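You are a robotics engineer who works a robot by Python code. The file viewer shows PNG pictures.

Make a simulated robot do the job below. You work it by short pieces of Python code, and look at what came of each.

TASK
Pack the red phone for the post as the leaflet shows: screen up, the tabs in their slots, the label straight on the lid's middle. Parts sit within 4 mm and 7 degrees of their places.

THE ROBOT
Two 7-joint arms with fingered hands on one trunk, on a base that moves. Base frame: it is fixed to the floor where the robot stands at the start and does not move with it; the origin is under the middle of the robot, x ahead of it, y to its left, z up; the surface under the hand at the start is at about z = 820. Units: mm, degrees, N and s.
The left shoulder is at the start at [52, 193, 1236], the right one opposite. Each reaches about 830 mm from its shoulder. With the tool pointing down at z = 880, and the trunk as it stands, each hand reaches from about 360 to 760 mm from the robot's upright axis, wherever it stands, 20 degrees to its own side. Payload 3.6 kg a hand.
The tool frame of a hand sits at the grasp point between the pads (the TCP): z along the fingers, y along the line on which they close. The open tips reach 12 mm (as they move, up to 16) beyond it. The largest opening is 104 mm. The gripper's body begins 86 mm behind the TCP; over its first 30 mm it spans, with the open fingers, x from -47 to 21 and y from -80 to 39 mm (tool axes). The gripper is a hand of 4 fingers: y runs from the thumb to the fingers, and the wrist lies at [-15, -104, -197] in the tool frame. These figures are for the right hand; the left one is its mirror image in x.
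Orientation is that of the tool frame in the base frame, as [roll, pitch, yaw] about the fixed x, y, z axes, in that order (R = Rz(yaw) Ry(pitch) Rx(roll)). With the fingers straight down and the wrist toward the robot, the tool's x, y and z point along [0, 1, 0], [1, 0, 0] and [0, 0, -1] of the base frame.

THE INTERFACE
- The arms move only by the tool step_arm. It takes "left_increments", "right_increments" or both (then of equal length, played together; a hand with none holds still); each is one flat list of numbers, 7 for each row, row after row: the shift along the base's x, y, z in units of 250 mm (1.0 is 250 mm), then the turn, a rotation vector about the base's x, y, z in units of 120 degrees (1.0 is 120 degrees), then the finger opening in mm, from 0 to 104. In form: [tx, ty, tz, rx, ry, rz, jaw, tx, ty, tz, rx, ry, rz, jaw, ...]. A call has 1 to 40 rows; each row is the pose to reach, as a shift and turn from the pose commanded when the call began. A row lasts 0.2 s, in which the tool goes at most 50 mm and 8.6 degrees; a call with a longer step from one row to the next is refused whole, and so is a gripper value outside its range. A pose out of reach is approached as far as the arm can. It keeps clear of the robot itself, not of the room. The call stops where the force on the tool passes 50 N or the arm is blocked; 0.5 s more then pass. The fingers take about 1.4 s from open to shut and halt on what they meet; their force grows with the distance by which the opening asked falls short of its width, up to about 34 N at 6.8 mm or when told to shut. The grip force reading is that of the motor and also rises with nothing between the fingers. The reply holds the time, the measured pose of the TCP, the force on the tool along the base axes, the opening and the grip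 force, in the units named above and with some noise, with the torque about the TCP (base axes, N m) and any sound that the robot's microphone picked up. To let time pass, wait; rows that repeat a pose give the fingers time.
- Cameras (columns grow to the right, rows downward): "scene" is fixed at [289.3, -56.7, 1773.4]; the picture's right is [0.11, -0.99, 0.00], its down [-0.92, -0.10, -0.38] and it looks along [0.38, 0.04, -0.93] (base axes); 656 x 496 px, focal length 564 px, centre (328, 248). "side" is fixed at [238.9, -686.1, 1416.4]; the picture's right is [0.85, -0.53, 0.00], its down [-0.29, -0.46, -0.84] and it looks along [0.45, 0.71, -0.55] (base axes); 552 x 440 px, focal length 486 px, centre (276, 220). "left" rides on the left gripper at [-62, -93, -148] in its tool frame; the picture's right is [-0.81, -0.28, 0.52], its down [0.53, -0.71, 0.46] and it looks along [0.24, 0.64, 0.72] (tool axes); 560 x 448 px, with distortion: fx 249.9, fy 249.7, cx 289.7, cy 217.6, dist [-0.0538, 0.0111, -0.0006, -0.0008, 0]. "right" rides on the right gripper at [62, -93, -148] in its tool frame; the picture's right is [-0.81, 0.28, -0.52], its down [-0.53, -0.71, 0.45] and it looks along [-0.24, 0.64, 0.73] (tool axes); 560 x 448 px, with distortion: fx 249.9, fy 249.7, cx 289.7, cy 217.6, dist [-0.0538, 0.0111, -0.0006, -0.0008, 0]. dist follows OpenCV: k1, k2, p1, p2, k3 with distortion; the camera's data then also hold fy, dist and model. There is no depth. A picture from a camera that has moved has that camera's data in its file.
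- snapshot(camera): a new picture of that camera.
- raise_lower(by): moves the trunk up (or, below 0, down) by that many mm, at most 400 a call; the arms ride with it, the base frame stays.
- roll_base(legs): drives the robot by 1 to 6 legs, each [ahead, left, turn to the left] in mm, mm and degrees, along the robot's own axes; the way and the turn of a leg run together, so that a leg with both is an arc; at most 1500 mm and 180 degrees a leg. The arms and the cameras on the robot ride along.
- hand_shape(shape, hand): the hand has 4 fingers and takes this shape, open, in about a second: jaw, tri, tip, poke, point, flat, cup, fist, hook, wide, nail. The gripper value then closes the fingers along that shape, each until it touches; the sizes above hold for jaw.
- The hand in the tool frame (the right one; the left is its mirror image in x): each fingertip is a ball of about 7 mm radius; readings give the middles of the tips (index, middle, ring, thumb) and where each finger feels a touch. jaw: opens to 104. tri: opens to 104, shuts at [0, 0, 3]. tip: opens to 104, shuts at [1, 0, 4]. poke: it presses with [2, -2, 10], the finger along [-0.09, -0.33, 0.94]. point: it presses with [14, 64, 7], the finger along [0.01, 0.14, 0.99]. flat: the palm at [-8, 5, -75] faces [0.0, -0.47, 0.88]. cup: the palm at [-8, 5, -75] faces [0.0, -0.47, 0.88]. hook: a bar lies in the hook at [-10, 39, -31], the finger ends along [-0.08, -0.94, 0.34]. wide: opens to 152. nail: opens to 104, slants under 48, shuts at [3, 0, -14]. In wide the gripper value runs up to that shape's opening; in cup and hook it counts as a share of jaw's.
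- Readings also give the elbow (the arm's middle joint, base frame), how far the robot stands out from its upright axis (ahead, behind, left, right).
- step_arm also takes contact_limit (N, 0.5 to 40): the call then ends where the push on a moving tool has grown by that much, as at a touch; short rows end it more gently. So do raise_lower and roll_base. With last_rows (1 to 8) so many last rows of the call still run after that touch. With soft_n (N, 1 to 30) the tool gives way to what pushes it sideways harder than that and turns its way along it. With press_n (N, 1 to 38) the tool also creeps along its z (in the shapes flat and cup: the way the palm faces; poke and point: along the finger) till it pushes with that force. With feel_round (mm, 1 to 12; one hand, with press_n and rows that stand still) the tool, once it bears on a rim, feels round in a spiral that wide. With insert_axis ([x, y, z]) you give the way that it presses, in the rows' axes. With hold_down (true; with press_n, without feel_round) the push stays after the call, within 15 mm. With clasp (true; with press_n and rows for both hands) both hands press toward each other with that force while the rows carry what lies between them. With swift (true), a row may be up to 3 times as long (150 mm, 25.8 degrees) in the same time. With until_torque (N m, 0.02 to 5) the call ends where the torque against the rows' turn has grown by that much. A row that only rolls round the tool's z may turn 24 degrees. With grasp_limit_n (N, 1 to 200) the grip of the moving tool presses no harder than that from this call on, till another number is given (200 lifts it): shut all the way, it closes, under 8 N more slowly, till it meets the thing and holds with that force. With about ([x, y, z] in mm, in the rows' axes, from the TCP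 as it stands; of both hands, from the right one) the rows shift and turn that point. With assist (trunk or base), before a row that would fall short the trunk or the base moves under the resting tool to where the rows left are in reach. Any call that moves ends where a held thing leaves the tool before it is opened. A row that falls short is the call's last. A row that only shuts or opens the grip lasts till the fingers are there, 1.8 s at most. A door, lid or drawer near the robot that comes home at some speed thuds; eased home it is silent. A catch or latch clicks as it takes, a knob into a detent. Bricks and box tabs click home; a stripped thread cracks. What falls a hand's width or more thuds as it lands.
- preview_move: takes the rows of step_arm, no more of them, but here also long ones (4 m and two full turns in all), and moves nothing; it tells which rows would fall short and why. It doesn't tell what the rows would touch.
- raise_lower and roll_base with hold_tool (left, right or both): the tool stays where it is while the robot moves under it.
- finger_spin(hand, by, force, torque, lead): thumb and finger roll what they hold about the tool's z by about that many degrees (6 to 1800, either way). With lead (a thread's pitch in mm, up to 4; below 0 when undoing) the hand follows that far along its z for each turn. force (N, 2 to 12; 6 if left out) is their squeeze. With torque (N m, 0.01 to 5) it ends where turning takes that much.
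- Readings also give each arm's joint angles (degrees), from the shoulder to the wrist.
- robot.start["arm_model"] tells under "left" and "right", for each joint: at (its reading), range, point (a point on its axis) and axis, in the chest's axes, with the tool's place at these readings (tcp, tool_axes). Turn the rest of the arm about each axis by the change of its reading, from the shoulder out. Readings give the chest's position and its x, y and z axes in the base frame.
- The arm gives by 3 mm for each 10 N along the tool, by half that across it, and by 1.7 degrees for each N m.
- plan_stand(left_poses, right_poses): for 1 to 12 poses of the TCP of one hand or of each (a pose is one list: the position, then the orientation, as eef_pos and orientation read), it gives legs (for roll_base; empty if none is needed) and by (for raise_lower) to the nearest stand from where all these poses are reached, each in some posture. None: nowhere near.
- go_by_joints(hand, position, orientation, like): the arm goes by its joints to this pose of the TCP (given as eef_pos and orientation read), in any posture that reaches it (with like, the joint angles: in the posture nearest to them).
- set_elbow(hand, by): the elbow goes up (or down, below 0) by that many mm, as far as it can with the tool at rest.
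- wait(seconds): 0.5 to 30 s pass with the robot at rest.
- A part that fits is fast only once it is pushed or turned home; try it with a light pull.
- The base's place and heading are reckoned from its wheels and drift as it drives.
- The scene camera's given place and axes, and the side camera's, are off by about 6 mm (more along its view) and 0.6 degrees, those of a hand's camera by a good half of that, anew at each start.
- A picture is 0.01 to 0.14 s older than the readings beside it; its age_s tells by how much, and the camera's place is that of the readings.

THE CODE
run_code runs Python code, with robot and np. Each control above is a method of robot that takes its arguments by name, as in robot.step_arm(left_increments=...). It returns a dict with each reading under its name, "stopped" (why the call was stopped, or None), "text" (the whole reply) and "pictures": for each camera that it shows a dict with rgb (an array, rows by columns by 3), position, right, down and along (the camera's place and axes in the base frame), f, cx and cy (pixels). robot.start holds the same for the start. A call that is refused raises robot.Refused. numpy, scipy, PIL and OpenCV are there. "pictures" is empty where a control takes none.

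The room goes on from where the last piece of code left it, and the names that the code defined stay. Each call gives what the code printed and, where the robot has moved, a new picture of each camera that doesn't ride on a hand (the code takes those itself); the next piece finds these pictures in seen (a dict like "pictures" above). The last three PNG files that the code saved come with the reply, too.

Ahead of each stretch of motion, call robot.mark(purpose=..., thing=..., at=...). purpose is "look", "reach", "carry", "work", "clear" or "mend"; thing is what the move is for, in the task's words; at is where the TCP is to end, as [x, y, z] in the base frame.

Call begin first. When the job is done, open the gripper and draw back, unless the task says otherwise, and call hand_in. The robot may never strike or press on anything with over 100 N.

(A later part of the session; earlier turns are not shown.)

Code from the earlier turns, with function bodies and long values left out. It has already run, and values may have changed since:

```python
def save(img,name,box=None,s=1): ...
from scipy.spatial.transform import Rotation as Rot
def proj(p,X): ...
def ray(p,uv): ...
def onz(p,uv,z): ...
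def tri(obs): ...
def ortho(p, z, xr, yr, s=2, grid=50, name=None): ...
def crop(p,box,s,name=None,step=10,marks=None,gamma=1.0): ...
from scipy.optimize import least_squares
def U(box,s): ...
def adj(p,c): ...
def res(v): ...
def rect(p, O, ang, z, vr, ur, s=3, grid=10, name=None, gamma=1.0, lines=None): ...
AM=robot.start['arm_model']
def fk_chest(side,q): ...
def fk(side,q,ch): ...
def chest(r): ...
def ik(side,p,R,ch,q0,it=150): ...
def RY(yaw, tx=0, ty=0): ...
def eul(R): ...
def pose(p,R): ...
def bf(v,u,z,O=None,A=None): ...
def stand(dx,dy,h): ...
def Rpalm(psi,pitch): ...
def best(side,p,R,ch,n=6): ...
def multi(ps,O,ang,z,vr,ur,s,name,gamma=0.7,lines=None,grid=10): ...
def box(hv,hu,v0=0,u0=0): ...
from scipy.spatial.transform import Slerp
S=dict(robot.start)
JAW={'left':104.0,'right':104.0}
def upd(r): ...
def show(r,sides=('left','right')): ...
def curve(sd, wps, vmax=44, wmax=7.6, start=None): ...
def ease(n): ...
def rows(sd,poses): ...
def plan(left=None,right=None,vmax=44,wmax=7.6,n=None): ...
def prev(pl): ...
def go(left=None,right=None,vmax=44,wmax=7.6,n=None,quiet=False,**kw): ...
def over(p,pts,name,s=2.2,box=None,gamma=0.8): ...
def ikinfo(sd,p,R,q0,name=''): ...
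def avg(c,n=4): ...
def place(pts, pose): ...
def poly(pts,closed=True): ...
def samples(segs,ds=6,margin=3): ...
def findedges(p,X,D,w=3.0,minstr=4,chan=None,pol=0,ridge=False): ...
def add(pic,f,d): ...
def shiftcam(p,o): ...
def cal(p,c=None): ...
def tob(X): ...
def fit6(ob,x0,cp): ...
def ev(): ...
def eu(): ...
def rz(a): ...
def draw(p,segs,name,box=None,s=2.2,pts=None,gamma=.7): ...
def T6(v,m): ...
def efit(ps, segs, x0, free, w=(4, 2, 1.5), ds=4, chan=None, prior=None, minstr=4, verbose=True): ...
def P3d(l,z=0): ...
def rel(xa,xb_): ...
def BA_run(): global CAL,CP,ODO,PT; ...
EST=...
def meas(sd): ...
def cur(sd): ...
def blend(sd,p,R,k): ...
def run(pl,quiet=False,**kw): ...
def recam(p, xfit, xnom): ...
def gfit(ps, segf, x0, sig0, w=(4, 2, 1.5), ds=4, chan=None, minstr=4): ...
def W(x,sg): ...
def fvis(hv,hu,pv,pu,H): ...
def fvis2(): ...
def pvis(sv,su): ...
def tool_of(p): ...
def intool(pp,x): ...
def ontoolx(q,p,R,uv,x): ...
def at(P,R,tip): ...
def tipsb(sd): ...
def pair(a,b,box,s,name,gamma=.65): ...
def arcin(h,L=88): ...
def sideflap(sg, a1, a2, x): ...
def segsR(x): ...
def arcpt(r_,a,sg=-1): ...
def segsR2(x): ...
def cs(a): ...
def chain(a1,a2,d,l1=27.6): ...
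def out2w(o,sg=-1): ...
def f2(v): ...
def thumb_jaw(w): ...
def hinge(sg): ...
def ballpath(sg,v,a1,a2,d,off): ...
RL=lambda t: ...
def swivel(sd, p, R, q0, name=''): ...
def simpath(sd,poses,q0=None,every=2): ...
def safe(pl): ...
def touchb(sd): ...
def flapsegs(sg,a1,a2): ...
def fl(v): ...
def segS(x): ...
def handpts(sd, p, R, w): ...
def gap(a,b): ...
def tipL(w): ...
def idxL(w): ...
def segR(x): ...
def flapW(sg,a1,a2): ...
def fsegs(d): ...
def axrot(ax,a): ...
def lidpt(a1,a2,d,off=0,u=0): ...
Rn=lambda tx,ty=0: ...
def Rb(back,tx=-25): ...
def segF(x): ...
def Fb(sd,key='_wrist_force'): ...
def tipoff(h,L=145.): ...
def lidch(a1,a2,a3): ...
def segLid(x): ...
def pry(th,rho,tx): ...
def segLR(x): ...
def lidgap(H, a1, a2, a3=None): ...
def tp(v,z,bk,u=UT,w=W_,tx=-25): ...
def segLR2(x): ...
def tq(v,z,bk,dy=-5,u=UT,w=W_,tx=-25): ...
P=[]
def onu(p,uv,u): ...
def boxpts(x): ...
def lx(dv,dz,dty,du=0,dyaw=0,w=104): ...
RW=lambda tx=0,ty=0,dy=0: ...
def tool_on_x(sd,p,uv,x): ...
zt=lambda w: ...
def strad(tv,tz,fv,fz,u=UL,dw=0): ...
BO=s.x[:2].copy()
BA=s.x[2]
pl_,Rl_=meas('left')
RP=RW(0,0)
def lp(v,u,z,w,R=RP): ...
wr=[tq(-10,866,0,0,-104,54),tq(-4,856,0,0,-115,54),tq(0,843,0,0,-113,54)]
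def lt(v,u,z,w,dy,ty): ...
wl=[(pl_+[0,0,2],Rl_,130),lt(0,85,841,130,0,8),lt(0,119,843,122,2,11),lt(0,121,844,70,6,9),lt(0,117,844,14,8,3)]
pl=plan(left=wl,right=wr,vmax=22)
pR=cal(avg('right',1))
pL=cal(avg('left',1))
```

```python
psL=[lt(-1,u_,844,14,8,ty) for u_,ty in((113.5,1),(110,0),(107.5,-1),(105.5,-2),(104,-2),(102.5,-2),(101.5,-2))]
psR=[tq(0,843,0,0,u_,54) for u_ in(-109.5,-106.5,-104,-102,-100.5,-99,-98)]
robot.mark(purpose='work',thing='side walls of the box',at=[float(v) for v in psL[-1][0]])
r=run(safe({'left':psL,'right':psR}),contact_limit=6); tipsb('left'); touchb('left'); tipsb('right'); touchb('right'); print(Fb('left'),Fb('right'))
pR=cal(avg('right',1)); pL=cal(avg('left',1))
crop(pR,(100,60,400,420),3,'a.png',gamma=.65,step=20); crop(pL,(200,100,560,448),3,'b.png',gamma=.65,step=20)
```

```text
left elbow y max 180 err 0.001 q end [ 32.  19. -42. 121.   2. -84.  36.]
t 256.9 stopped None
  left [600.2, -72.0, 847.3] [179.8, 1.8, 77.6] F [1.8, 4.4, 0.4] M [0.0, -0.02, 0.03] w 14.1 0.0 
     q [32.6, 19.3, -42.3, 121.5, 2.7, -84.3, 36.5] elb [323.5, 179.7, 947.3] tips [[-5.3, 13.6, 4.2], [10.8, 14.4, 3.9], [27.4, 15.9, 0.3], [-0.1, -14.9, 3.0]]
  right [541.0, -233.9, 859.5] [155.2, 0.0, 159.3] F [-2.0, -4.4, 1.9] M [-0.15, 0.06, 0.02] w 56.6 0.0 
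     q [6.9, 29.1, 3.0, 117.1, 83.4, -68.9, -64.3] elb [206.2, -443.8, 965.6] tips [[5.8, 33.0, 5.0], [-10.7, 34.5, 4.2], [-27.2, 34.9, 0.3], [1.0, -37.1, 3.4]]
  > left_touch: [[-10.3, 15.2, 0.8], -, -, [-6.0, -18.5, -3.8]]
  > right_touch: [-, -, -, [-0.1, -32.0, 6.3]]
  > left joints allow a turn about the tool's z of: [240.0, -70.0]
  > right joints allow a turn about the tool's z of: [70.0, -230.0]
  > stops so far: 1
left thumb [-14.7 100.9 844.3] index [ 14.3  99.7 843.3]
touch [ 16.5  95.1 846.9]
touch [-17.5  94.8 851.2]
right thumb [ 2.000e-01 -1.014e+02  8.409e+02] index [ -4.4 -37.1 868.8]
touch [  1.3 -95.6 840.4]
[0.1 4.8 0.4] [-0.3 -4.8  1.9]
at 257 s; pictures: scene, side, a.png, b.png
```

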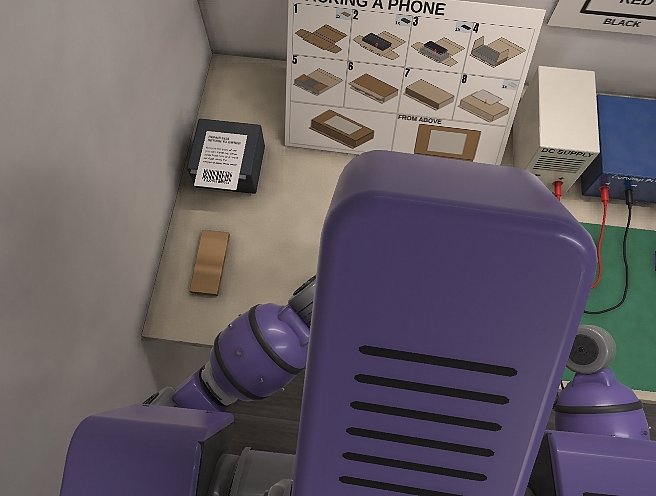

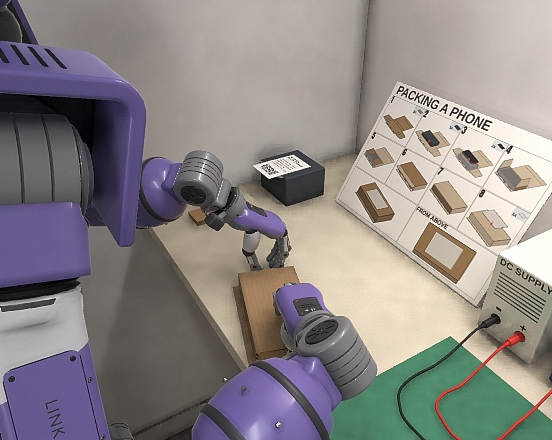

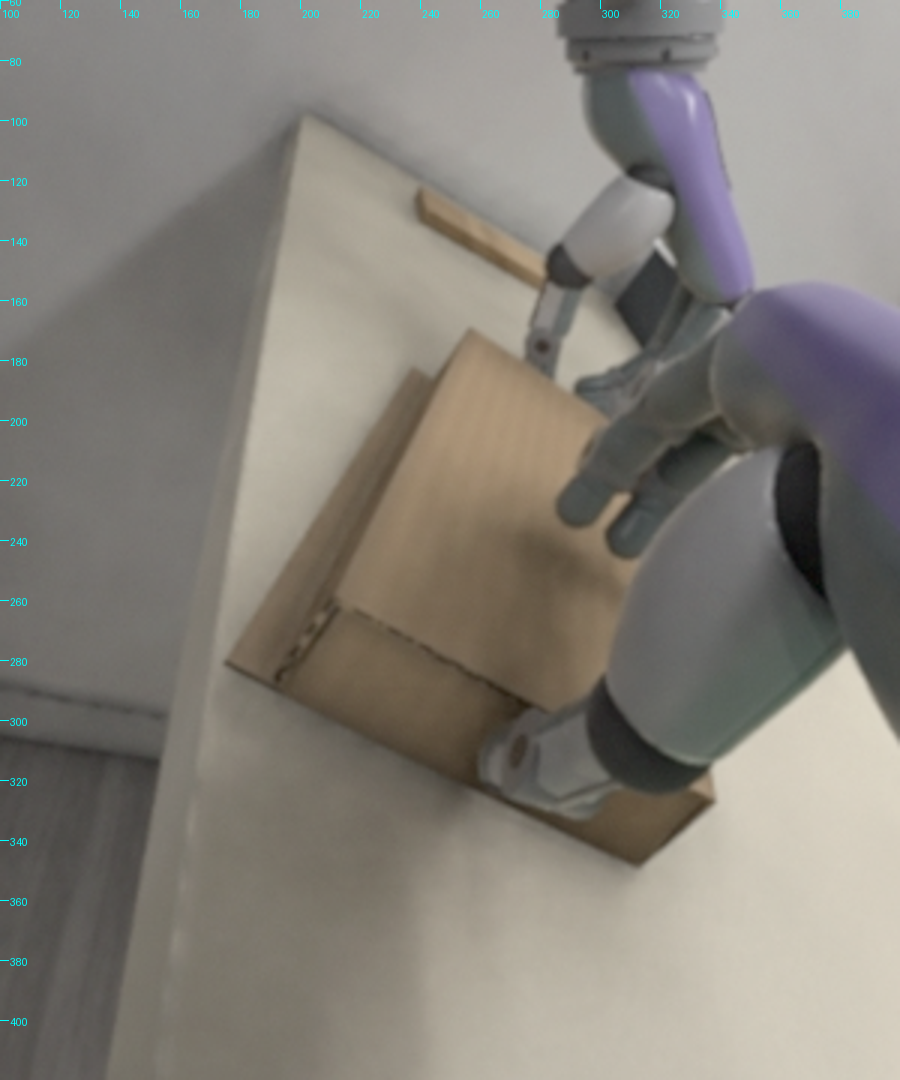

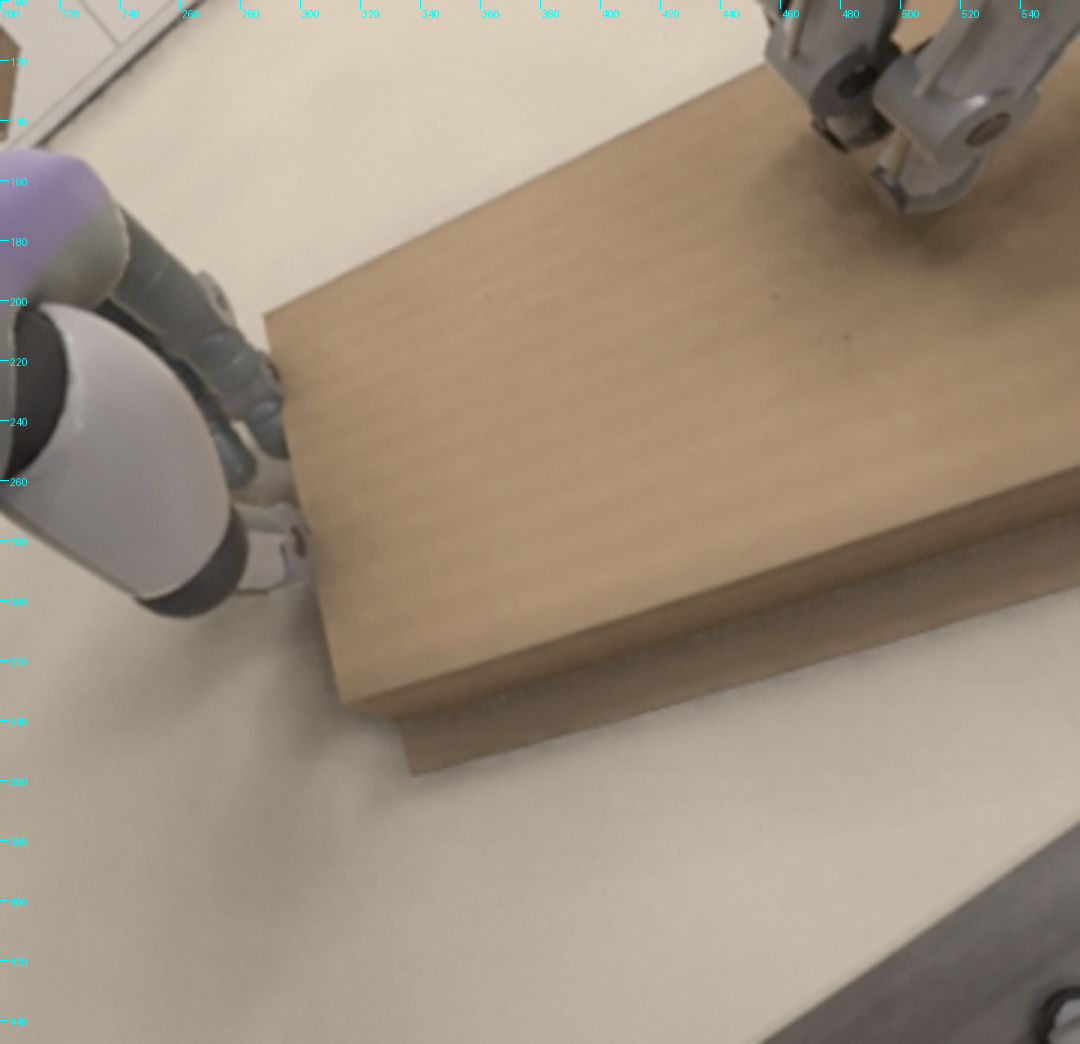

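```python
pC=cal(avg('scene',12)); pS=cal(avg('side',12))
crop(pC,(180,110,275,205),11,'a.png',gamma=1.0); crop(pS,(245,145,330,212),13,'b.png',gamma=.9)
crop(P[1],(255,120,345,185),12,'c.png',gamma=.8)
print(S['chest position'],S['chest axes'],S['robot x, y, heading'],S['trunk travel left (down, up)'])
```

```text
[225.7, -97.1, 1245.1] [[0.9318, -0.0013, -0.3629], [0.0014, 1.0, 0.0], [0.3629, -0.0005, 0.9318]] [196.4, -97.0, -0.1] [-464.0, 72.0]
at 257 s; pictures: a.png, b.png, c.png
```

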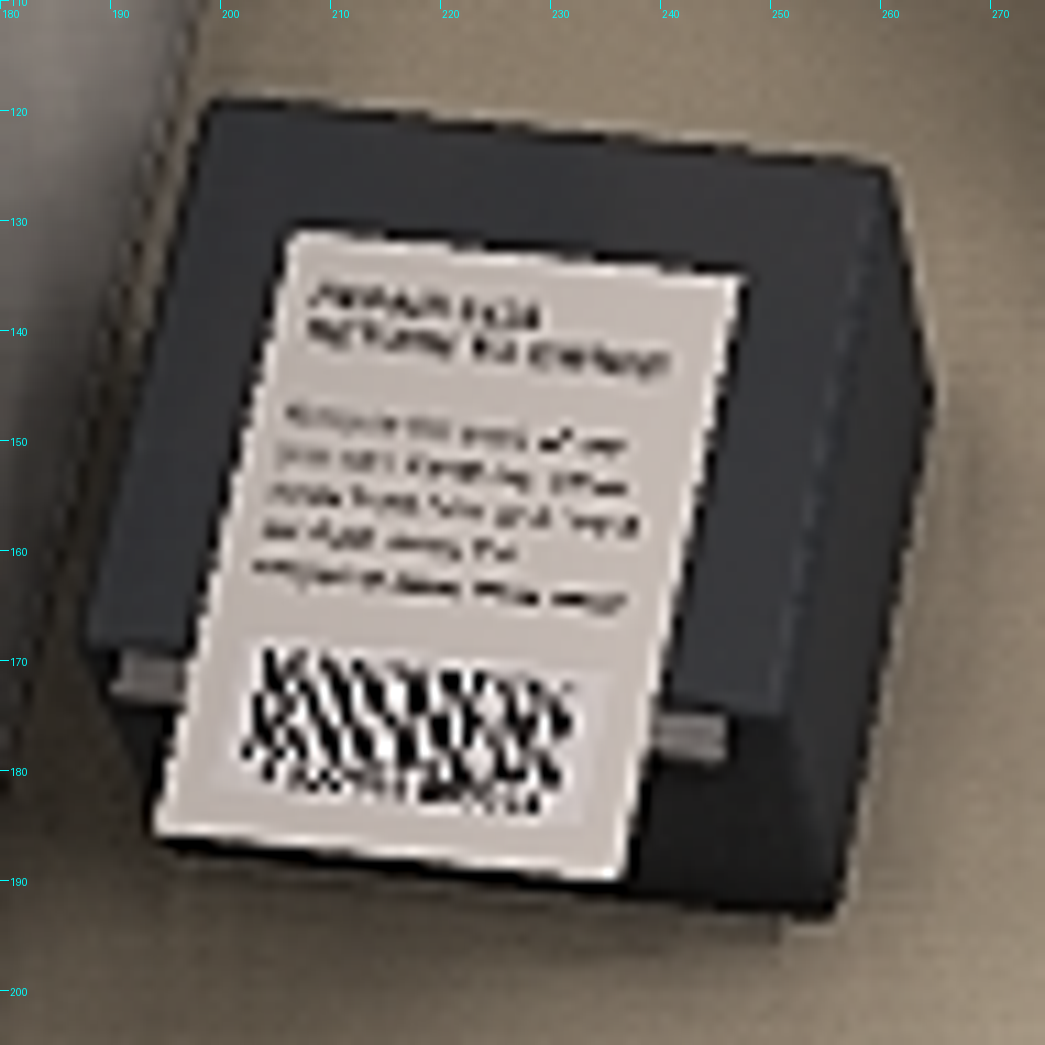

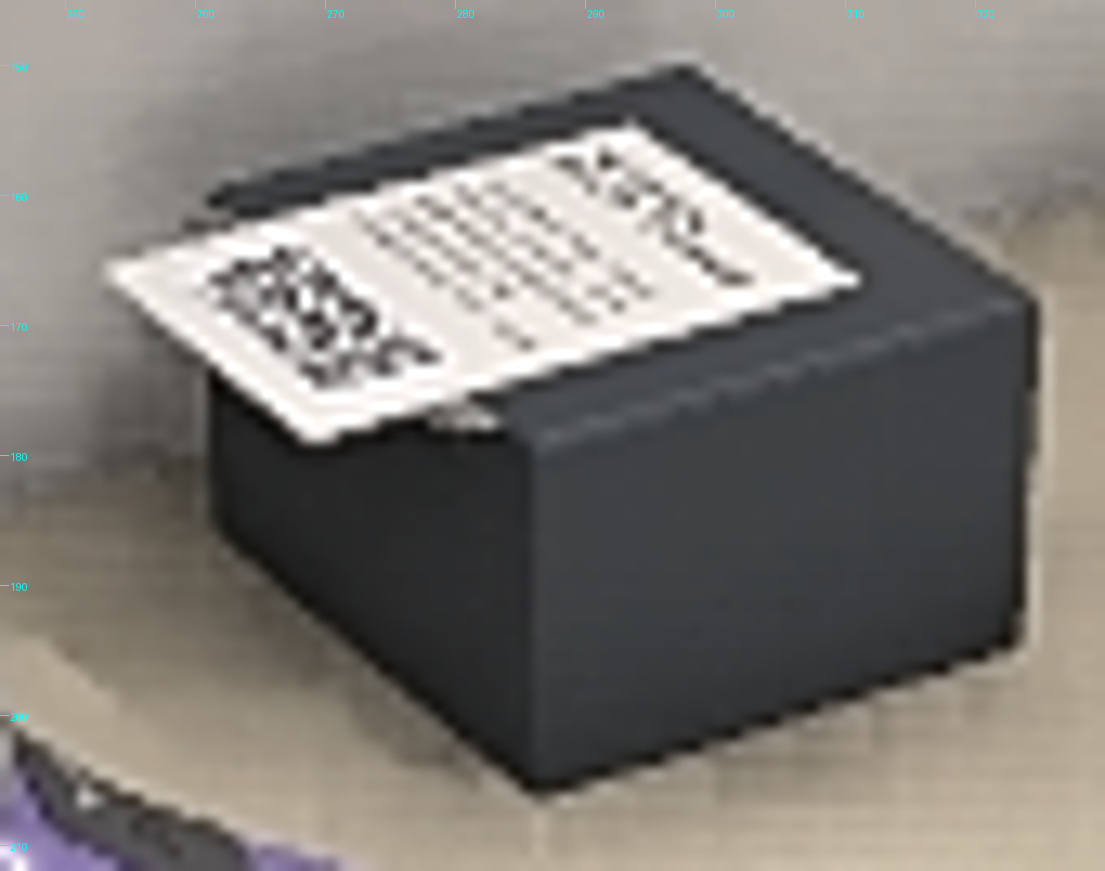

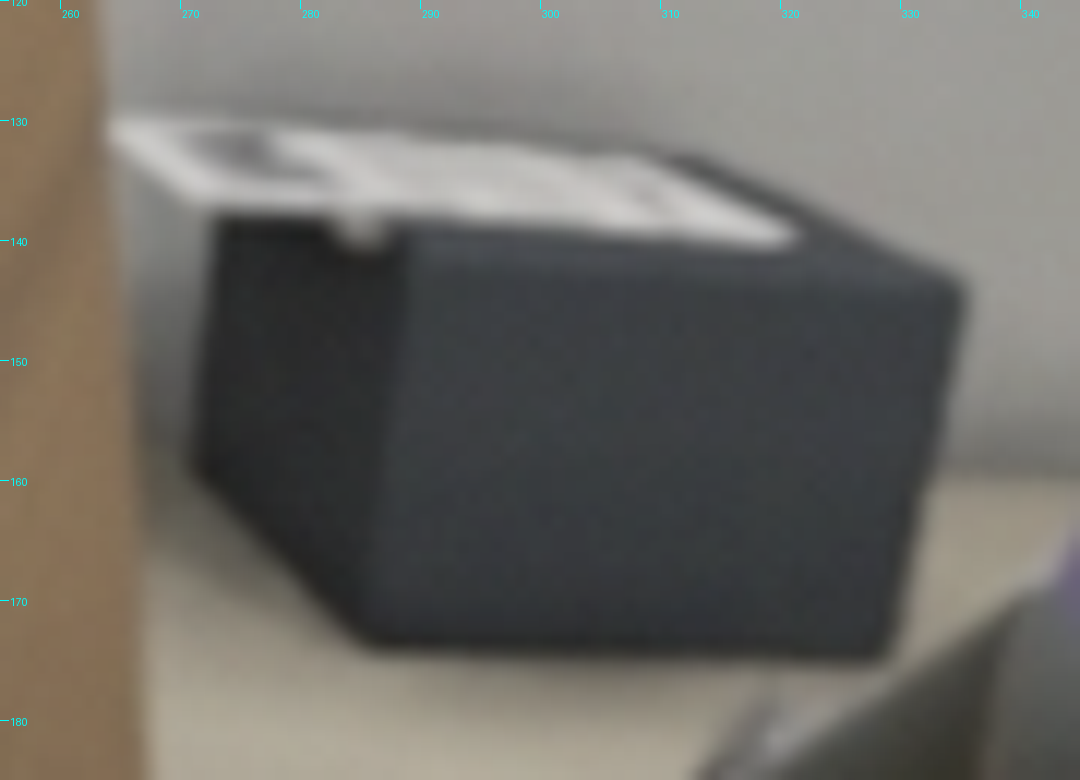

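```python
qR=S['right_joint angles']
print(fk('right',np.array(qR),chest(S))[2][:2].round())
PL=np.array([753,185,894.])
def best(sd,p,R,tries=25,seed=0):
    rg=np.array(AM[sd]['range']); g=np.random.default_rng(seed); out=[]
    for k in range(tries):
        q0=np.array(S[sd+'_joint angles'],float)+g.normal(0,25 if k else 0,7); q,e,pts=ik(sd,np.array(p,float),R,chest(S),np.clip(q0,rg[:,0]+2,rg[:,1]-2)); out.append((round(e,3),-np.minimum(q-rg[:,0],rg[:,1]-q).min(),q.round(),pts[3].round(),pts[5].round()))
    out.sort(key=lambda o:(round(o[0],2),o[1])); return out[0]
for ty in (0,15,25,35,45,60):
    R=RY(180,0,-ty); print('pick ty',ty,R[:,2].round(2),best('right',PL,R,8))
    for yaw,uu in((90+BA,45),(270+BA,-45)):
        R2=RY(yaw,0,-ty); print('     place',round(yaw),best('right',bf(0,uu,862),R2,8))
```

```text
[[ 244. -222. 1238.]
 [ 244. -290. 1238.]]
pick ty 0 [ 0.  0. -1.] (np.float64(0.215), np.float64(-1.0), array([ 94., -22., -90.,  25., 107., -45., -55.]), array([ 510., -146., 1155.]), array([ 718.,   45., 1090.]))
     place 69 (np.float64(0.0), np.float64(-14.34815401494643), array([  23.,   -0.,  -39.,  121.,  -31., -101.,   48.]), array([ 279., -269.,  927.]), array([ 477., -104., 1059.]))
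     place 249 (np.float64(0.0), np.float64(-3.1588977357177583), array([  60.,   30.,  -50.,   95.,   84., -112., -103.]), array([ 436., -425., 1030.]), array([ 651., -233., 1059.]))
pick ty 15 [ 0.26  0.   -0.97] (np.float64(0.093), np.float64(-1.0), array([ 93., -22., -90.,  30.,  91., -38., -50.]), array([ 508., -146., 1149.]), array([ 698.,   63., 1086.]))
     place 69 (np.float64(0.0), np.float64(-10.836186661554246), array([  23.,  -12.,  -38.,  111.,  -48., -103.,   34.]), array([ 278., -207.,  938.]), array([ 495.,  -56., 1056.]))
     place 249 (np.float64(0.0), np.float64(-9.17282827808286), array([  52.,   34.,  -40.,  100.,   86., -106., -115.]), array([ 400., -449., 1018.]), array([ 633., -282., 1056.]))
pick ty 25 [ 0.42  0.   -0.91] (np.float64(0.021), np.float64(-1.0), array([ 91., -22., -90.,  34.,  77., -35., -43.]), array([ 506., -146., 1142.]), array([ 680.,   76., 1078.]))
     place 69 (np.float64(0.0), np.float64(-4.413860572003234), array([  23.,  -19.,  -36.,  103.,  -59., -103.,   28.]), array([ 279., -174.,  949.]), array([ 506.,  -25., 1047.]))
     place 249 (np.float64(0.0), np.float64(-14.253346116443609), array([  47.,   37.,  -35.,  102.,   89., -101., -123.]), array([ 377., -464., 1014.]), array([ 622., -313., 1047.]))
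pick ty 35 [ 0.57  0.   -0.82] (np.float64(0.001), np.float64(-2.3164138230353934), array([ 77., -21., -67.,  44.,  36., -40., -40.]), array([ 485., -155., 1090.]), array([ 652.,   80., 1064.]))
     place 69 (np.float64(0.0), np.float64(-5.2420730260230926), array([  29.,  -18.,  -41.,   94.,  -61., -110.,   28.]), array([ 306., -177.,  952.]), array([ 517.,    5., 1032.]))
     place 249 (np.float64(0.0), np.float64(-18.53084896246473), array([  41.,   39.,  -30.,  102.,   93.,  -96., -133.]), array([ 354., -474., 1009.]), array([ 611., -342., 1032.]))
pick ty 45 [ 0.71 -0.   -0.71] (np.float64(0.0), np.float64(-3.419712032862975), array([ 69., -20., -62.,  52.,  16., -39., -38.]), array([ 465., -161., 1057.]), array([ 624.,   81., 1044.]))
     place 69 (np.float64(0.0), np.float64(-1.0067159601743754), array([  34.,  -19.,  -43.,   85.,  -64., -114.,   27.]), array([ 326., -171.,  960.]), array([ 527.,   31., 1012.]))
     place 249 (np.float64(0.0), np.float64(-21.47762034508419), array([  36.,   39.,  -25.,  100.,   98.,  -94., -144.]), array([ 333., -478., 1004.]), array([ 601., -368., 1012.]))
pick ty 60 [ 0.87 -0.   -0.5 ] (np.float64(0.001), np.float64(-1.0), array([ 56., -22., -52.,  56., -11., -30., -43.]), array([ 417., -152., 1016.]), array([ 590.,   80., 1006.]))
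     place 69 (np.float64(0.043), np.float64(-1.0), array([  35.,  -22.,  -43.,   71.,  -73., -114.,   24.]), array([ 334., -155.,  970.]), array([532.,  56., 974.]))
     place 249 (np.float64(0.0), np.float64(-12.573407238248421), array([  28.,   31.,  -11.,   95.,   98., -100., -159.]), array([ 303., -444.,  971.]), array([ 589., -400.,  974.]))
at 257 s; pictures: none, as the robot has not moved
```

```python
BP=np.array([196.4,-97.0,0]); TH=25
def tw(p,th=TH): return rz(th)@(np.array(p,float)-BP)+BP
def armpts(sd,q,ch):
    p,R,pts,axs=fk(sd,np.array(q,float),ch); C=[];r=[]
    for a,b,rr in((pts[1],pts[3],62),(pts[3],pts[5],62)):
        for t in np.linspace(0,1,7): C.append(a+t*(b-a)); r.append(rr)
    H=handpts(sd,p,R,80); return np.r_[np.array(C),H[0]],np.r_[r,H[1]]
ch0=chest(S); ch1=(tw(ch0[0]),rz(TH)@ch0[1])
pLk=np.array([540,-45,895.]); RLk=RY(82,-4,0)
wl=[lt(-1,114,846,20,8,0),lt(-12,116,872,36,9,0),(pLk,RLk,60)]
pl=plan(left=wl,vmax=24); o=simpath('left',pl['left'],every=2); qL=o[-1][0]
AL=armpts('left',qL,ch1); print('left after turn: elbow',fk('left',qL,ch1)[2][3].round(),'tcp',tw(pLk).round(),'ymax',(AL[0][:,1]+AL[1]).max().round())
TY=22; RPK=RY(180,0,-TY)
pR0=np.array([622,-215,945.]); RR0=RY(160,-4,-12)
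q,e,pts=ik('right',pR0,RR0,ch0,S['right_joint angles']); print(q.round(),e,tw(pR0).round())
for t in np.linspace(0,1,5):
    p=tw(pR0)*(1-t)+np.array([750,185,930.])*t; R=Slerp([0,1],Rot.from_matrix([rz(TH)@RR0,RPK]))(t).as_matrix()
    q,e,pts=ik('right',p,R,ch1,q); print(q.round(),round(e,3),pts[3].round(),gap(armpts('right',q,ch1),AL))
q,e,pts=ik('right',PL,RPK,ch1,q); print('pick',q.round(),round(e,3),pts[3].round(),gap(armpts('right',q,ch1),AL))
RPLc=RY(270+BA,0,-TY)
for t in np.linspace(0,1,7):
    p=np.array([735,185,915.])*(1-t)+bf(0,-45,885)*t; R=Slerp([0,1],Rot.from_matrix([RPK,RPLc]))(t).as_matrix()
    q,e,pts=ik('right',p,R,ch1,q); print(q.round(),round(e,3),pts[3].round(),gap(armpts('right',q,ch1),AL))
q,e,pts=ik('right',bf(0,-45,862),RPLc,ch1,q); print('place',q.round(),round(e,3),pts[3].round())
```

```text
0 [ 33.  20. -42. 122.   3. -85.  36.] 0.001 [328. 184. 949.]
    2 [ 32.  21. -42. 130.   1. -92.  37.] 0.0 [324. 188. 949.]
    4 [ 27.  23. -44. 138.  -6. -95.  40.] 0.0 [296. 198. 946.]
    5 [ 26.  23. -45. 140.  -7. -95.  41.] 0.0 [289. 200. 946.]
left after turn: elbow [154. 212. 946.] tcp [486.  95. 895.] ymax 274.0
[ 37.  32. -15. 125.  56. -84. -34.] 8.077489840348628e-05 [632. -24. 945.]
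[ 37.  32. -15. 125.  56. -84. -34.] 0.0 [ 478. -352.  986.] (np.float64(102.6), 19, 21)
[ 46.  25. -23. 116.  48. -83. -34.] 0.001 [ 502. -302.  987.] (np.float64(102.3), 19, 19)
[ 53.  18. -29. 105.  41. -80. -34.] 0.0 [ 520. -253.  995.] (np.float64(120.9), 84, 71)
[ 60.  11. -33.  92.  36. -76. -35.] 0.0 [ 532. -204. 1011.] (np.float64(99.9), 84, 71)
[ 67.   4. -35.  75.  31. -69. -37.] 0.0 [ 541. -154. 1037.] (np.float64(97.1), 85, 71)
pick [ 65.   4. -36.  71.  31. -64. -39.] 0.0 [ 534. -155. 1029.] (np.float64(88.3), 85, 71)
[ 64.   4. -36.  78.  30. -69. -36.] 0.0 [ 532. -158. 1025.] (np.float64(77.3), 85, 71)
[ 56.  15. -34.  94.  42. -73. -46.] 0.0 [ 527. -230. 1002.] (np.float64(105.6), 84, 71)
[ 49.  26. -31. 105.  56. -75. -57.] 0.0 [ 516. -300.  997.] (np.float64(83.3), 20, 19)
[ 42.  37. -26. 113.  70. -76. -70.] 0.0 [ 500. -366. 1007.] (np.float64(85.6), 19, 19)
[ 33.  48. -20. 117.  83. -77. -85.] 0.0 [ 479. -426. 1031.] (np.float64(125.1), 43, 19)
[  21.   58.  -12.  120.   95.  -78. -102.] 0.0 [ 456. -478. 1068.] (np.float64(174.5), 61, 84)
[   3.   68.   -1.  120.  104.  -79. -120.] 0.0 [ 435. -517. 1117.] (np.float64(207.4), 43, 84)
place [   5.   66.   -5.  118.  101.  -78. -122.] 0.0 [ 432. -512. 1104.]
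at 257 s; pictures: none, as the robot has not moved
```

```python
TH=22; tw=lambda p,th=22: rz(th)@(np.array(p,float)-BP)+BP; ch1=(tw(ch0[0]),rz(TH)@ch0[1])
for pLk,RLk in ((np.array([530,-85,895.]),RY(35,0,16)),(np.array([530,-90,895.]),RY(55,0,18)),(np.array([530,-90,895.]),RY(75,0,20))):
    wl=[lt(-1,114,846,20,8,0),lt(-10,114,874,36,4,3),(pLk,RLk,60)]
    pl=plan(left=wl,vmax=24); o=simpath('left',pl['left'],every=0); qL=o[-1][0]
    AL=armpts('left',qL,ch1); print(qL.round(),'max',max(e[2][1] for e in o).round(),'after turn: elbow',fk('left',qL,ch1)[2][3].round(),'tcp',tw(pLk).round())
    q=np.array([37,32,-15,125,56,-84,-34.]); g=[]
    for t in np.linspace(0,1,5):
        p=tw(pR0)*(1-t)+PL*t; R=Slerp([0,1],Rot.from_matrix([rz(TH)@RR0,RPK]))(t).as_matrix()
        q,e,pts=ik('right',p,R,ch1,q); g.append(gap(armpts('right',q,ch1),AL)[0])
    print('  pick',q.round(),round(e,3),pts[3].round(),g); g=[]
    for t in np.linspace(0,1,7):
        p=np.array([735,185,915.])*(1-t)+bf(0,-45,885)*t; R=Slerp([0,1],Rot.from_matrix([RPK,RPLc]))(t).as_matrix()
        q,e,pts=ik('right',p,R,ch1,q); g.append(gap(armpts('right',q,ch1),AL)[0])
    print('  place',q.round(),pts[3].round(),g)
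```

```text
[ 40.  30. -56. 138.  12. -86.   9.] max 229.0 after turn: elbow [216. 262. 974.] tcp [501.  39. 895.]
  pick [ 67.  -0. -37.  67.  31. -63. -41.] 0.0 [ 527. -152. 1035.] [np.float64(61.5), np.float64(82.8), np.float64(61.8), np.float64(52.0), np.float64(45.0)]
  place [  14.   64.   -9.  119.  102.  -83. -119.] [ 426. -513. 1095.] [np.float64(43.4), np.float64(56.4), np.float64(71.6), np.float64(25.2), np.float64(35.7), np.float64(82.7), np.float64(155.2)]
[  38.   20.  -61.  136.   -7. -100.   22.] max 191.0 after turn: elbow [232. 214. 953.] tcp [503.  34. 895.]
  pick [ 67.  -0. -37.  67.  31. -63. -41.] 0.0 [ 527. -152. 1035.] [np.float64(63.0), np.float64(79.2), np.float64(55.5), np.float64(48.5), np.float64(34.2)]
  place [  14.   64.   -9.  119.  102.  -83. -119.] [ 426. -513. 1095.] [np.float64(34.1), np.float64(53.0), np.float64(66.4), np.float64(25.7), np.float64(34.2), np.float64(90.5), np.float64(159.7)]
[  39.   11.  -64.  129.  -21. -113.   33.] max 187.0 after turn: elbow [253. 170. 945.] tcp [503.  34. 895.]
  pick [ 67.  -0. -37.  67.  31. -63. -41.] 0.0 [ 527. -152. 1035.] [np.float64(61.6), np.float64(70.7), np.float64(47.4), np.float64(47.6), np.float64(26.9)]
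  place [  14.   64.   -9.  119.  102.  -83. -119.] [ 426. -513. 1095.] [np.float64(24.5), np.float64(47.0), np.float64(66.3), np.float64(23.9), np.float64(41.9), np.float64(94.0), np.float64(121.7)]
at 257 s; pictures: none, as the robot has not moved
```

```python
pLk=np.array([545,-48,893.]); RLk=RY(88,-4,0)
wl=[lt(-1,113,845,18,8,0),lt(-8,116,870,36,12,0),(pLk,RLk,60)]
wr=[tq(0,844,0,0,-111,56),tq(8,875,0,0,-112,70,-22),(pR0,RR0,92)]
pl=plan(left=wl,right=wr,vmax=30)
print([gap(handpts('left',*a),handpts('right',*b))[0] for a,b in zip(pl['left'],pl['right'])])
robot.mark(purpose='clear',thing='side walls of the box',at=[float(v) for v in pR0])
r=run(safe(pl))
pR=cal(avg('right',3)); pL=cal(avg('left',3)); pS=cal(avg('side',3))
crop(pR,(0,100,400,448),3,'a.png',gamma=.65,step=20); crop(pL,(200,60,560,448),3,'b.png',gamma=.65,step=20); crop(pS,(210,240,340,380),7,'c.png',gamma=.7)
```

```text
[np.float64(114.4), np.float64(107.0), np.float64(103.4), np.float64(102.7), np.float64(92.7), np.float64(95.2), np.float64(98.2)]
left elbow y max 183 err 0.001 q end [ 26.  20. -46. 138. -13. -98.  44.]
t 258.8 stopped None
  left [546.0, -48.0, 893.1] [176.0, 0.1, 87.9] F [0.0, 0.4, 1.0] M [0.0, 0.0, -0.02] w 59.4 0.0 
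     q [25.8, 19.9, -45.3, 138.3, -12.4, -98.0, 43.7] elb [291.4, 183.2, 939.5] tips [[-6.1, 36.9, 3.9], [11.3, 36.9, 3.7], [27.0, 36.7, 0.7], [0.2, -38.0, 2.7]]
  right [620.5, -215.9, 945.9] [175.9, 12.2, 159.3] F [0.3, 0.0, 0.6] M [0.01, 0.0, -0.01] w 94.0 0.0 
     q [37.2, 32.2, -15.9, 125.2, 56.3, -83.8, -33.5] elb [342.6, -453.9, 986.4] tips [[6.5, 53.6, 4.7], [-11.0, 52.0, 3.4], [-26.1, 53.5, 0.2], [-0.1, -53.9, 3.2]]
  > left joints allow a turn about the tool's z of: [280.0, -40.0]
  > right joints allow a turn about the tool's z of: [100.0, -200.0]
  > stops so far: 1
at 259 s; pictures: scene, side, a.png, b.png, c.png
```

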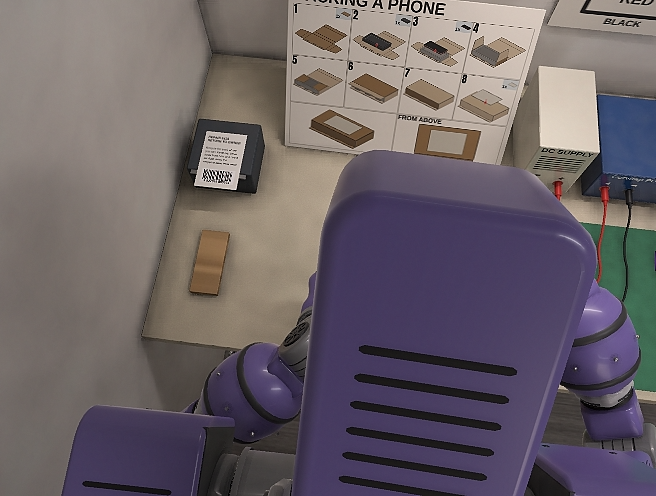

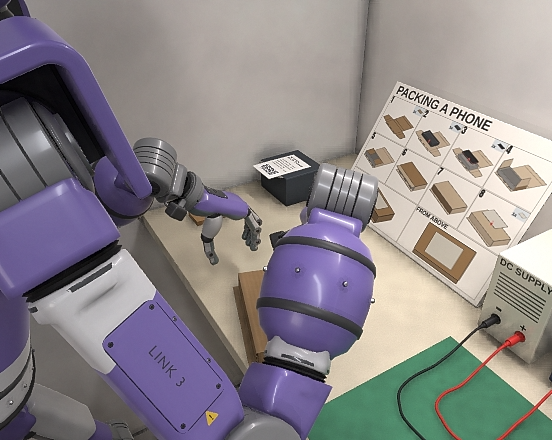

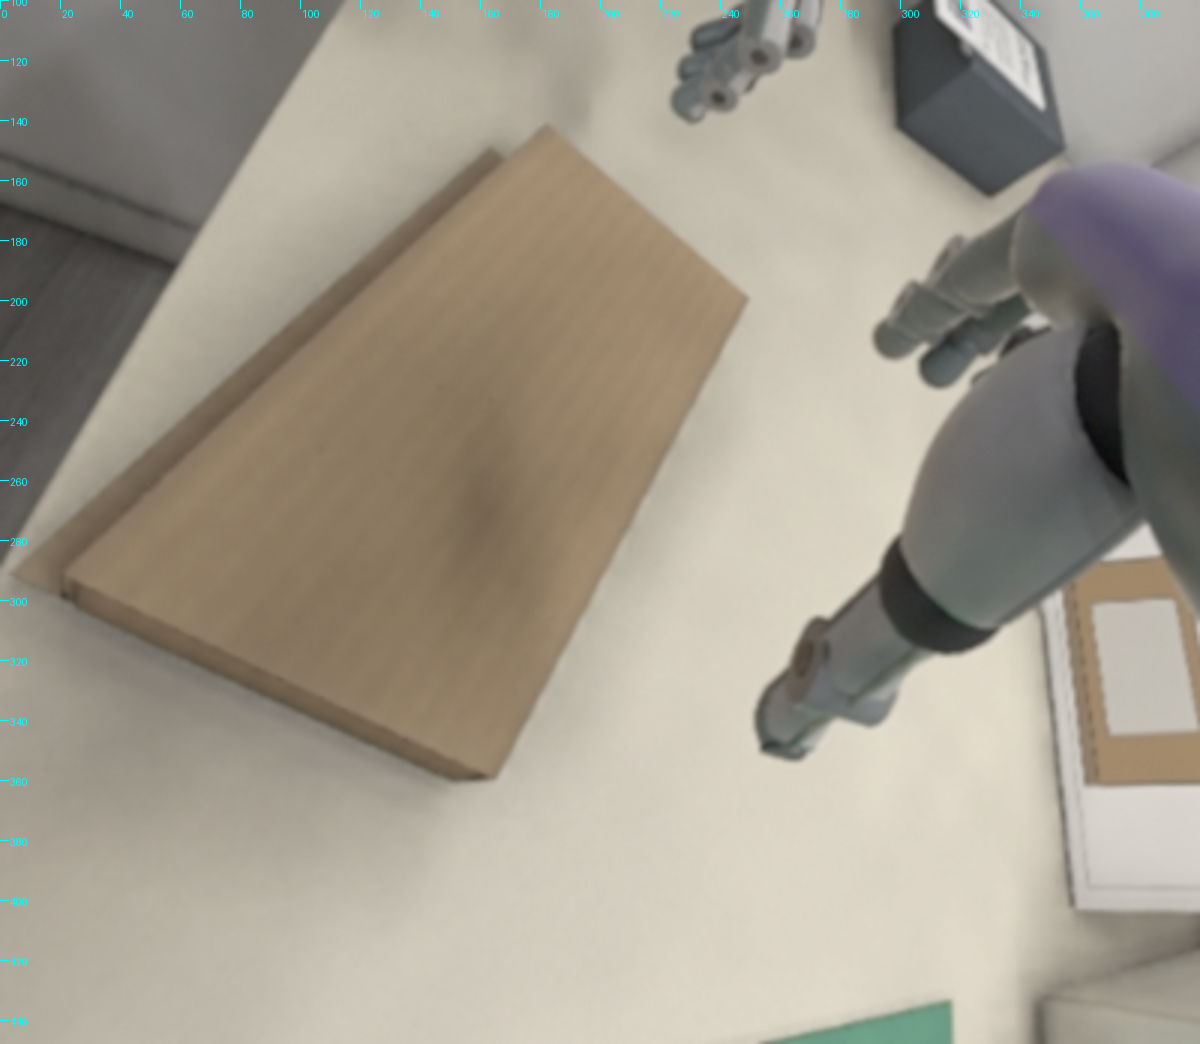

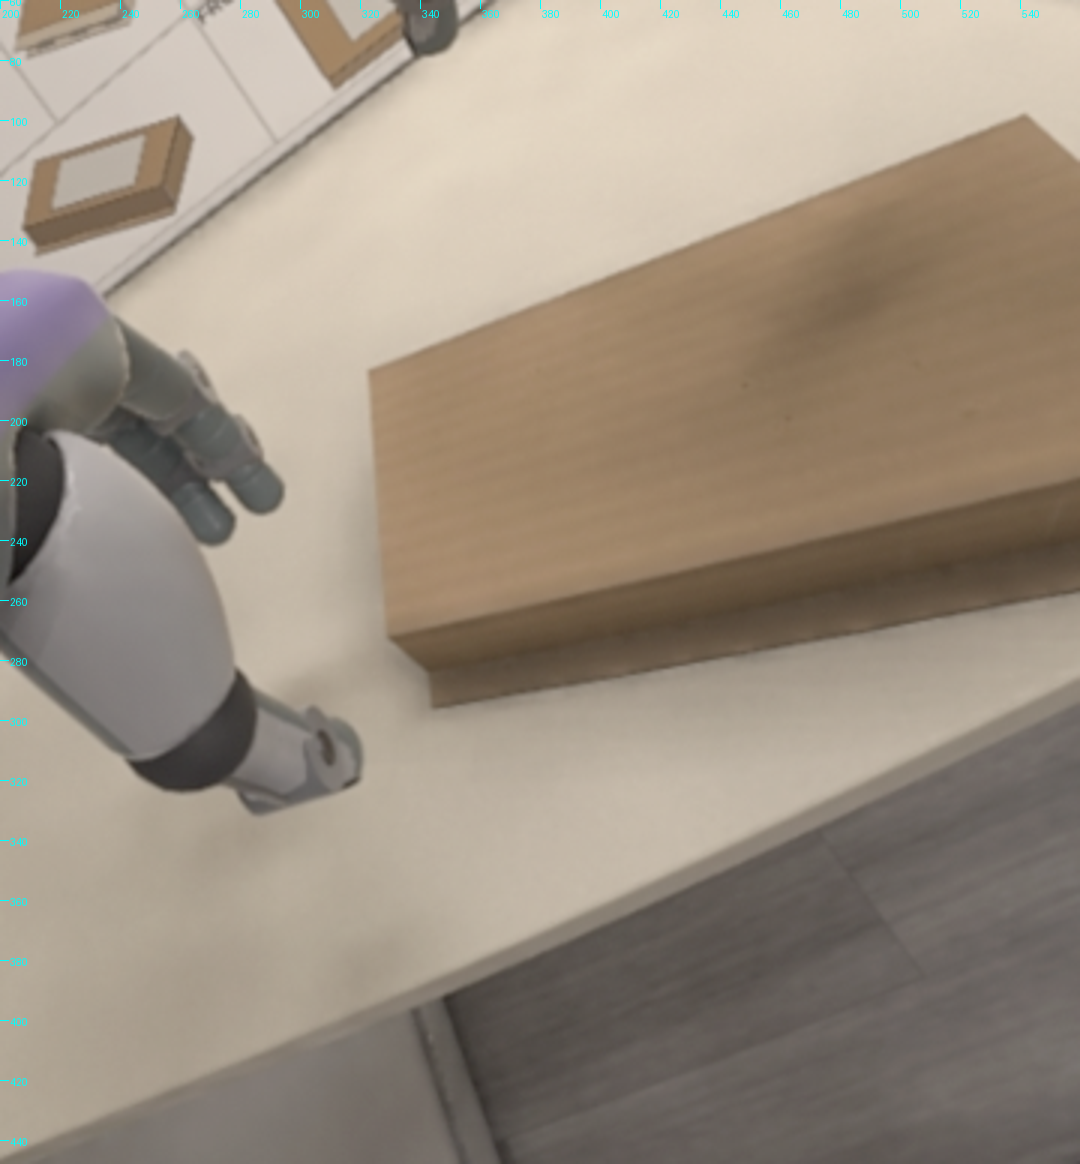

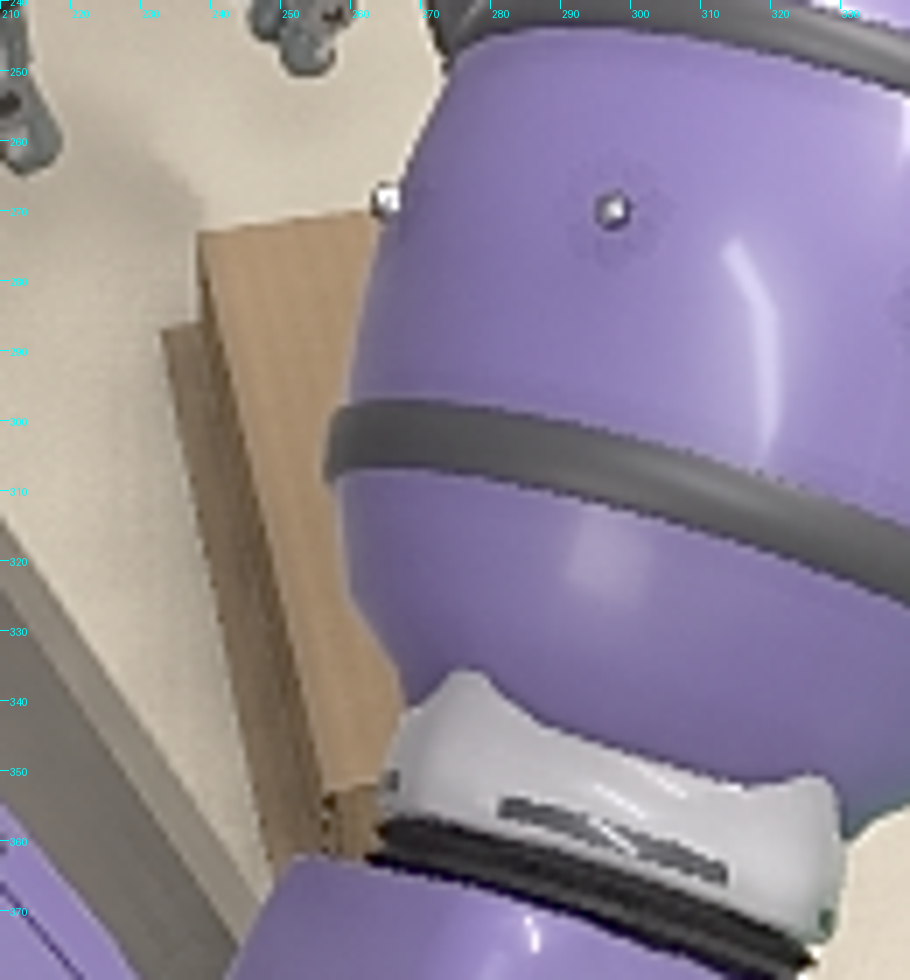

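```python
def lidsegs(x,sel):
    f=lambda v,u: bf(v,u,x[3],x[:2],x[2]); hv,hu=x[4],x[5]
    E=dict(back=(f(hv,-hu),f(hv,hu)),left=(f(-hv,hu),f(hv,hu)),front=(f(-hv,-hu),f(-hv,hu)),right=(f(-hv,-hu),f(hv,-hu)),fronthalf=(f(-hv,0),f(-hv,hu)))
    return [E[k] for k in sel]
bq=U((0,100),3); bl=U((200,60),3)
ob=[(pR,bq(547,124),(-1,1)),(pR,bq(750,298),(1,1)),(pR,bq(497,776),(1,-1)),(pR,bq(63,574),(-1,-1)),(pL,bl(369,371),(1,1)),(pL,bl(388,637),(-1,1)),(pL,bl(1026,114),(1,-1))]
s=least_squares(lambda x:np.concatenate([proj(p,bf(a*x[4],b*x[5],x[3],x[:2],x[2]))-np.array(o) for p,o,(a,b) in ob]),[*BO,BA,852.5,52,95.8]); print(s.x.round(2),s.fun.round(1))
xl=gfit([pR,pL],lambda x:[lidsegs(x,['back','left','front']),lidsegs(x,['back','left','fronthalf'])],s.x,[2,2,1,2,1,1],w=(3,1.5)); print(xl.round(2))
robot.mark(purpose='reach',thing='label',at=[753.,185.,894.])
r=upd(robot.roll_base(legs=[[0,-28,25]])); show(r); print(S['robot x, y, heading'],S['chest position'])
EST['left']=meas('left'); EST['right']=meas('right')
```

```text
[ 561.68 -169.7   -20.08  850.     50.99   95.83] [-1.3  0.  -1.6 -0.1 -2.1  0.6 -1.   0.3 -1.  -0.7 -0.9 -2.2 -3.  -0.6]
   seg res [(0, 47, -0.0), (1, 0, None), (2, 46, 0.0)]
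   seg res [(0, 47, 0.0), (1, 25, -0.0), (2, 23, -0.1)]
[ 563.62 -168.95  -20.21  845.5    52.82   96.13]
t 260.4 stopped None
  left [497.7, 70.6, 894.2] [176.1, 0.2, 113.2] F [-0.6, -0.1, -0.1] M [0.0, -0.01, 0.01] w 59.3 0.0 
     q [25.8, 19.8, -45.2, 138.2, -12.3, -98.0, 43.6] elb [167.1, 166.5, 938.6] tips [[-6.1, 36.9, 3.9], [11.3, 36.9, 3.7], [27.3, 38.0, 0.9], [0.2, -38.0, 2.7]]
  right [636.0, -47.7, 945.7] [175.9, 12.2, -175.3] F [-0.7, 1.0, -0.4] M [0.0, 0.03, 0.01] w 94.1 0.0 
     q [37.3, 32.2, -16.0, 125.1, 56.2, -83.9, -33.4] elb [487.1, -379.3, 988.5] tips [[6.5, 53.6, 4.7], [-11.0, 52.0, 3.4], [-26.1, 53.5, 0.2], [-0.1, -53.9, 3.2]]
  > stops so far: 1
[198.9, -124.3, 25.5] [230.2, -112.5, 1243.8]
at 260 s; pictures: scene, side
```

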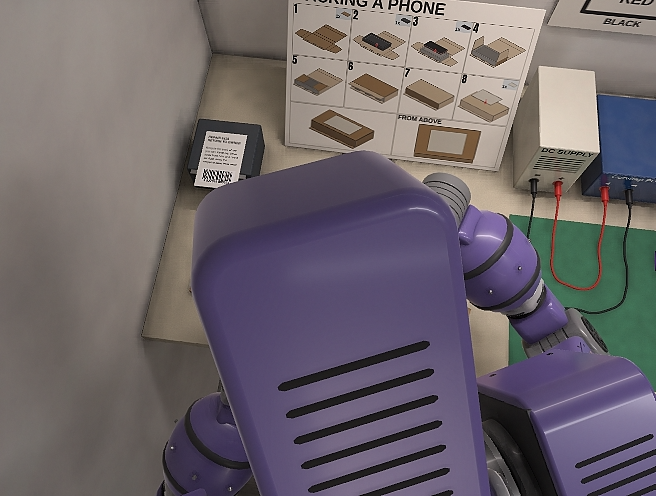

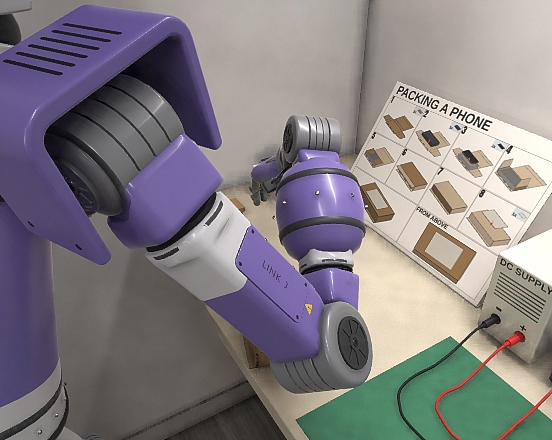

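```python
pl=plan(right=[(np.array([700,90,945.]),RY(182,-1,-19),96),(np.array([742,184,926.]),RPK,100)],vmax=46)
o=simpath('right',pl['right'],every=2); AL=armpts('left',S['left_joint angles'],chest(S))
print([gap(armpts('right',e[0],chest(S)),AL)[0] for e in o]); prev(pl)
r=run(pl)
r=upd(robot.hand_shape(shape='tip',hand='right')); JAW['right']=104; show(r,['right'])
pR=cal(avg('right',6)); pL=cal(avg('left',3))
crop(pR,(0,0,560,448),2.2,'a.png',gamma=.8,step=20); crop(pL,(0,0,560,448),2.2,'b.png',gamma=.8,step=20)
```

```text
0 [ 41.  29. -19. 122.  52. -84. -32.] 0.0 [ 500. -357.  985.]
    2 [ 53.  19. -29. 108.  41. -82. -31.] 0.0 [ 528. -280.  994.]
    4 [ 62.   8. -35.  89.  32. -75. -33.] 0.0 [ 542. -207. 1017.]
    6 [ 68.   1. -37.  73.  29. -68. -34.] 0.0 [ 544. -163. 1039.]
[np.float64(95.3), np.float64(97.6), np.float64(109.0), np.float64(93.5), np.float64(81.9), np.float64(77.4), np.float64(78.7)]
rows {'right': 7} every row is in reach
right fingertips at the last pose, as now bent (base frame): [[738.0, 239.0, 919.0], [754.0, 239.0, 926.0], [767.0, 239.0, 935.0], [743.0, 132.0, 923.0]]
t 262.2 stopped None
  right [739.8, 186.2, 925.6] [-179.7, 21.9, -179.9] F [-0.1, 0.1, -0.4] M [0.03, -0.02, 0.02] w 99.5 0.1 
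     q [69.6, 2.9, -41.2, 72.9, 31.5, -66.8, -31.6] elb [551.7, -168.8, 1046.5] tips [[6.4, 56.2, 4.6], [-10.9, 57.6, 3.6], [-26.8, 57.5, 0.8], [-0.3, -58.2, 1.3]]
  > right joints allow a turn about the tool's z of: [60.0, -50.0]
  > stops so far: 1
t 263.1 stopped None
  right [740.2, 185.8, 925.9] [-179.9, 21.9, -179.9] F [0.1, -0.2, 0.1] M [0.01, 0.01, -0.01] w 96.7 0.2 
     q [69.5, 3.1, -41.2, 73.1, 31.5, -66.7, -31.6] elb [553.3, -164.6, 1044.5] tips [[0.5, 57.0, 3.3], [-9.3, -3.5, -41.8], [-25.4, -7.3, -52.9], [0.0, -59.5, 2.5]]
  > stops so far: 1
at 263 s; pictures: scene, side, a.png, b.png
```

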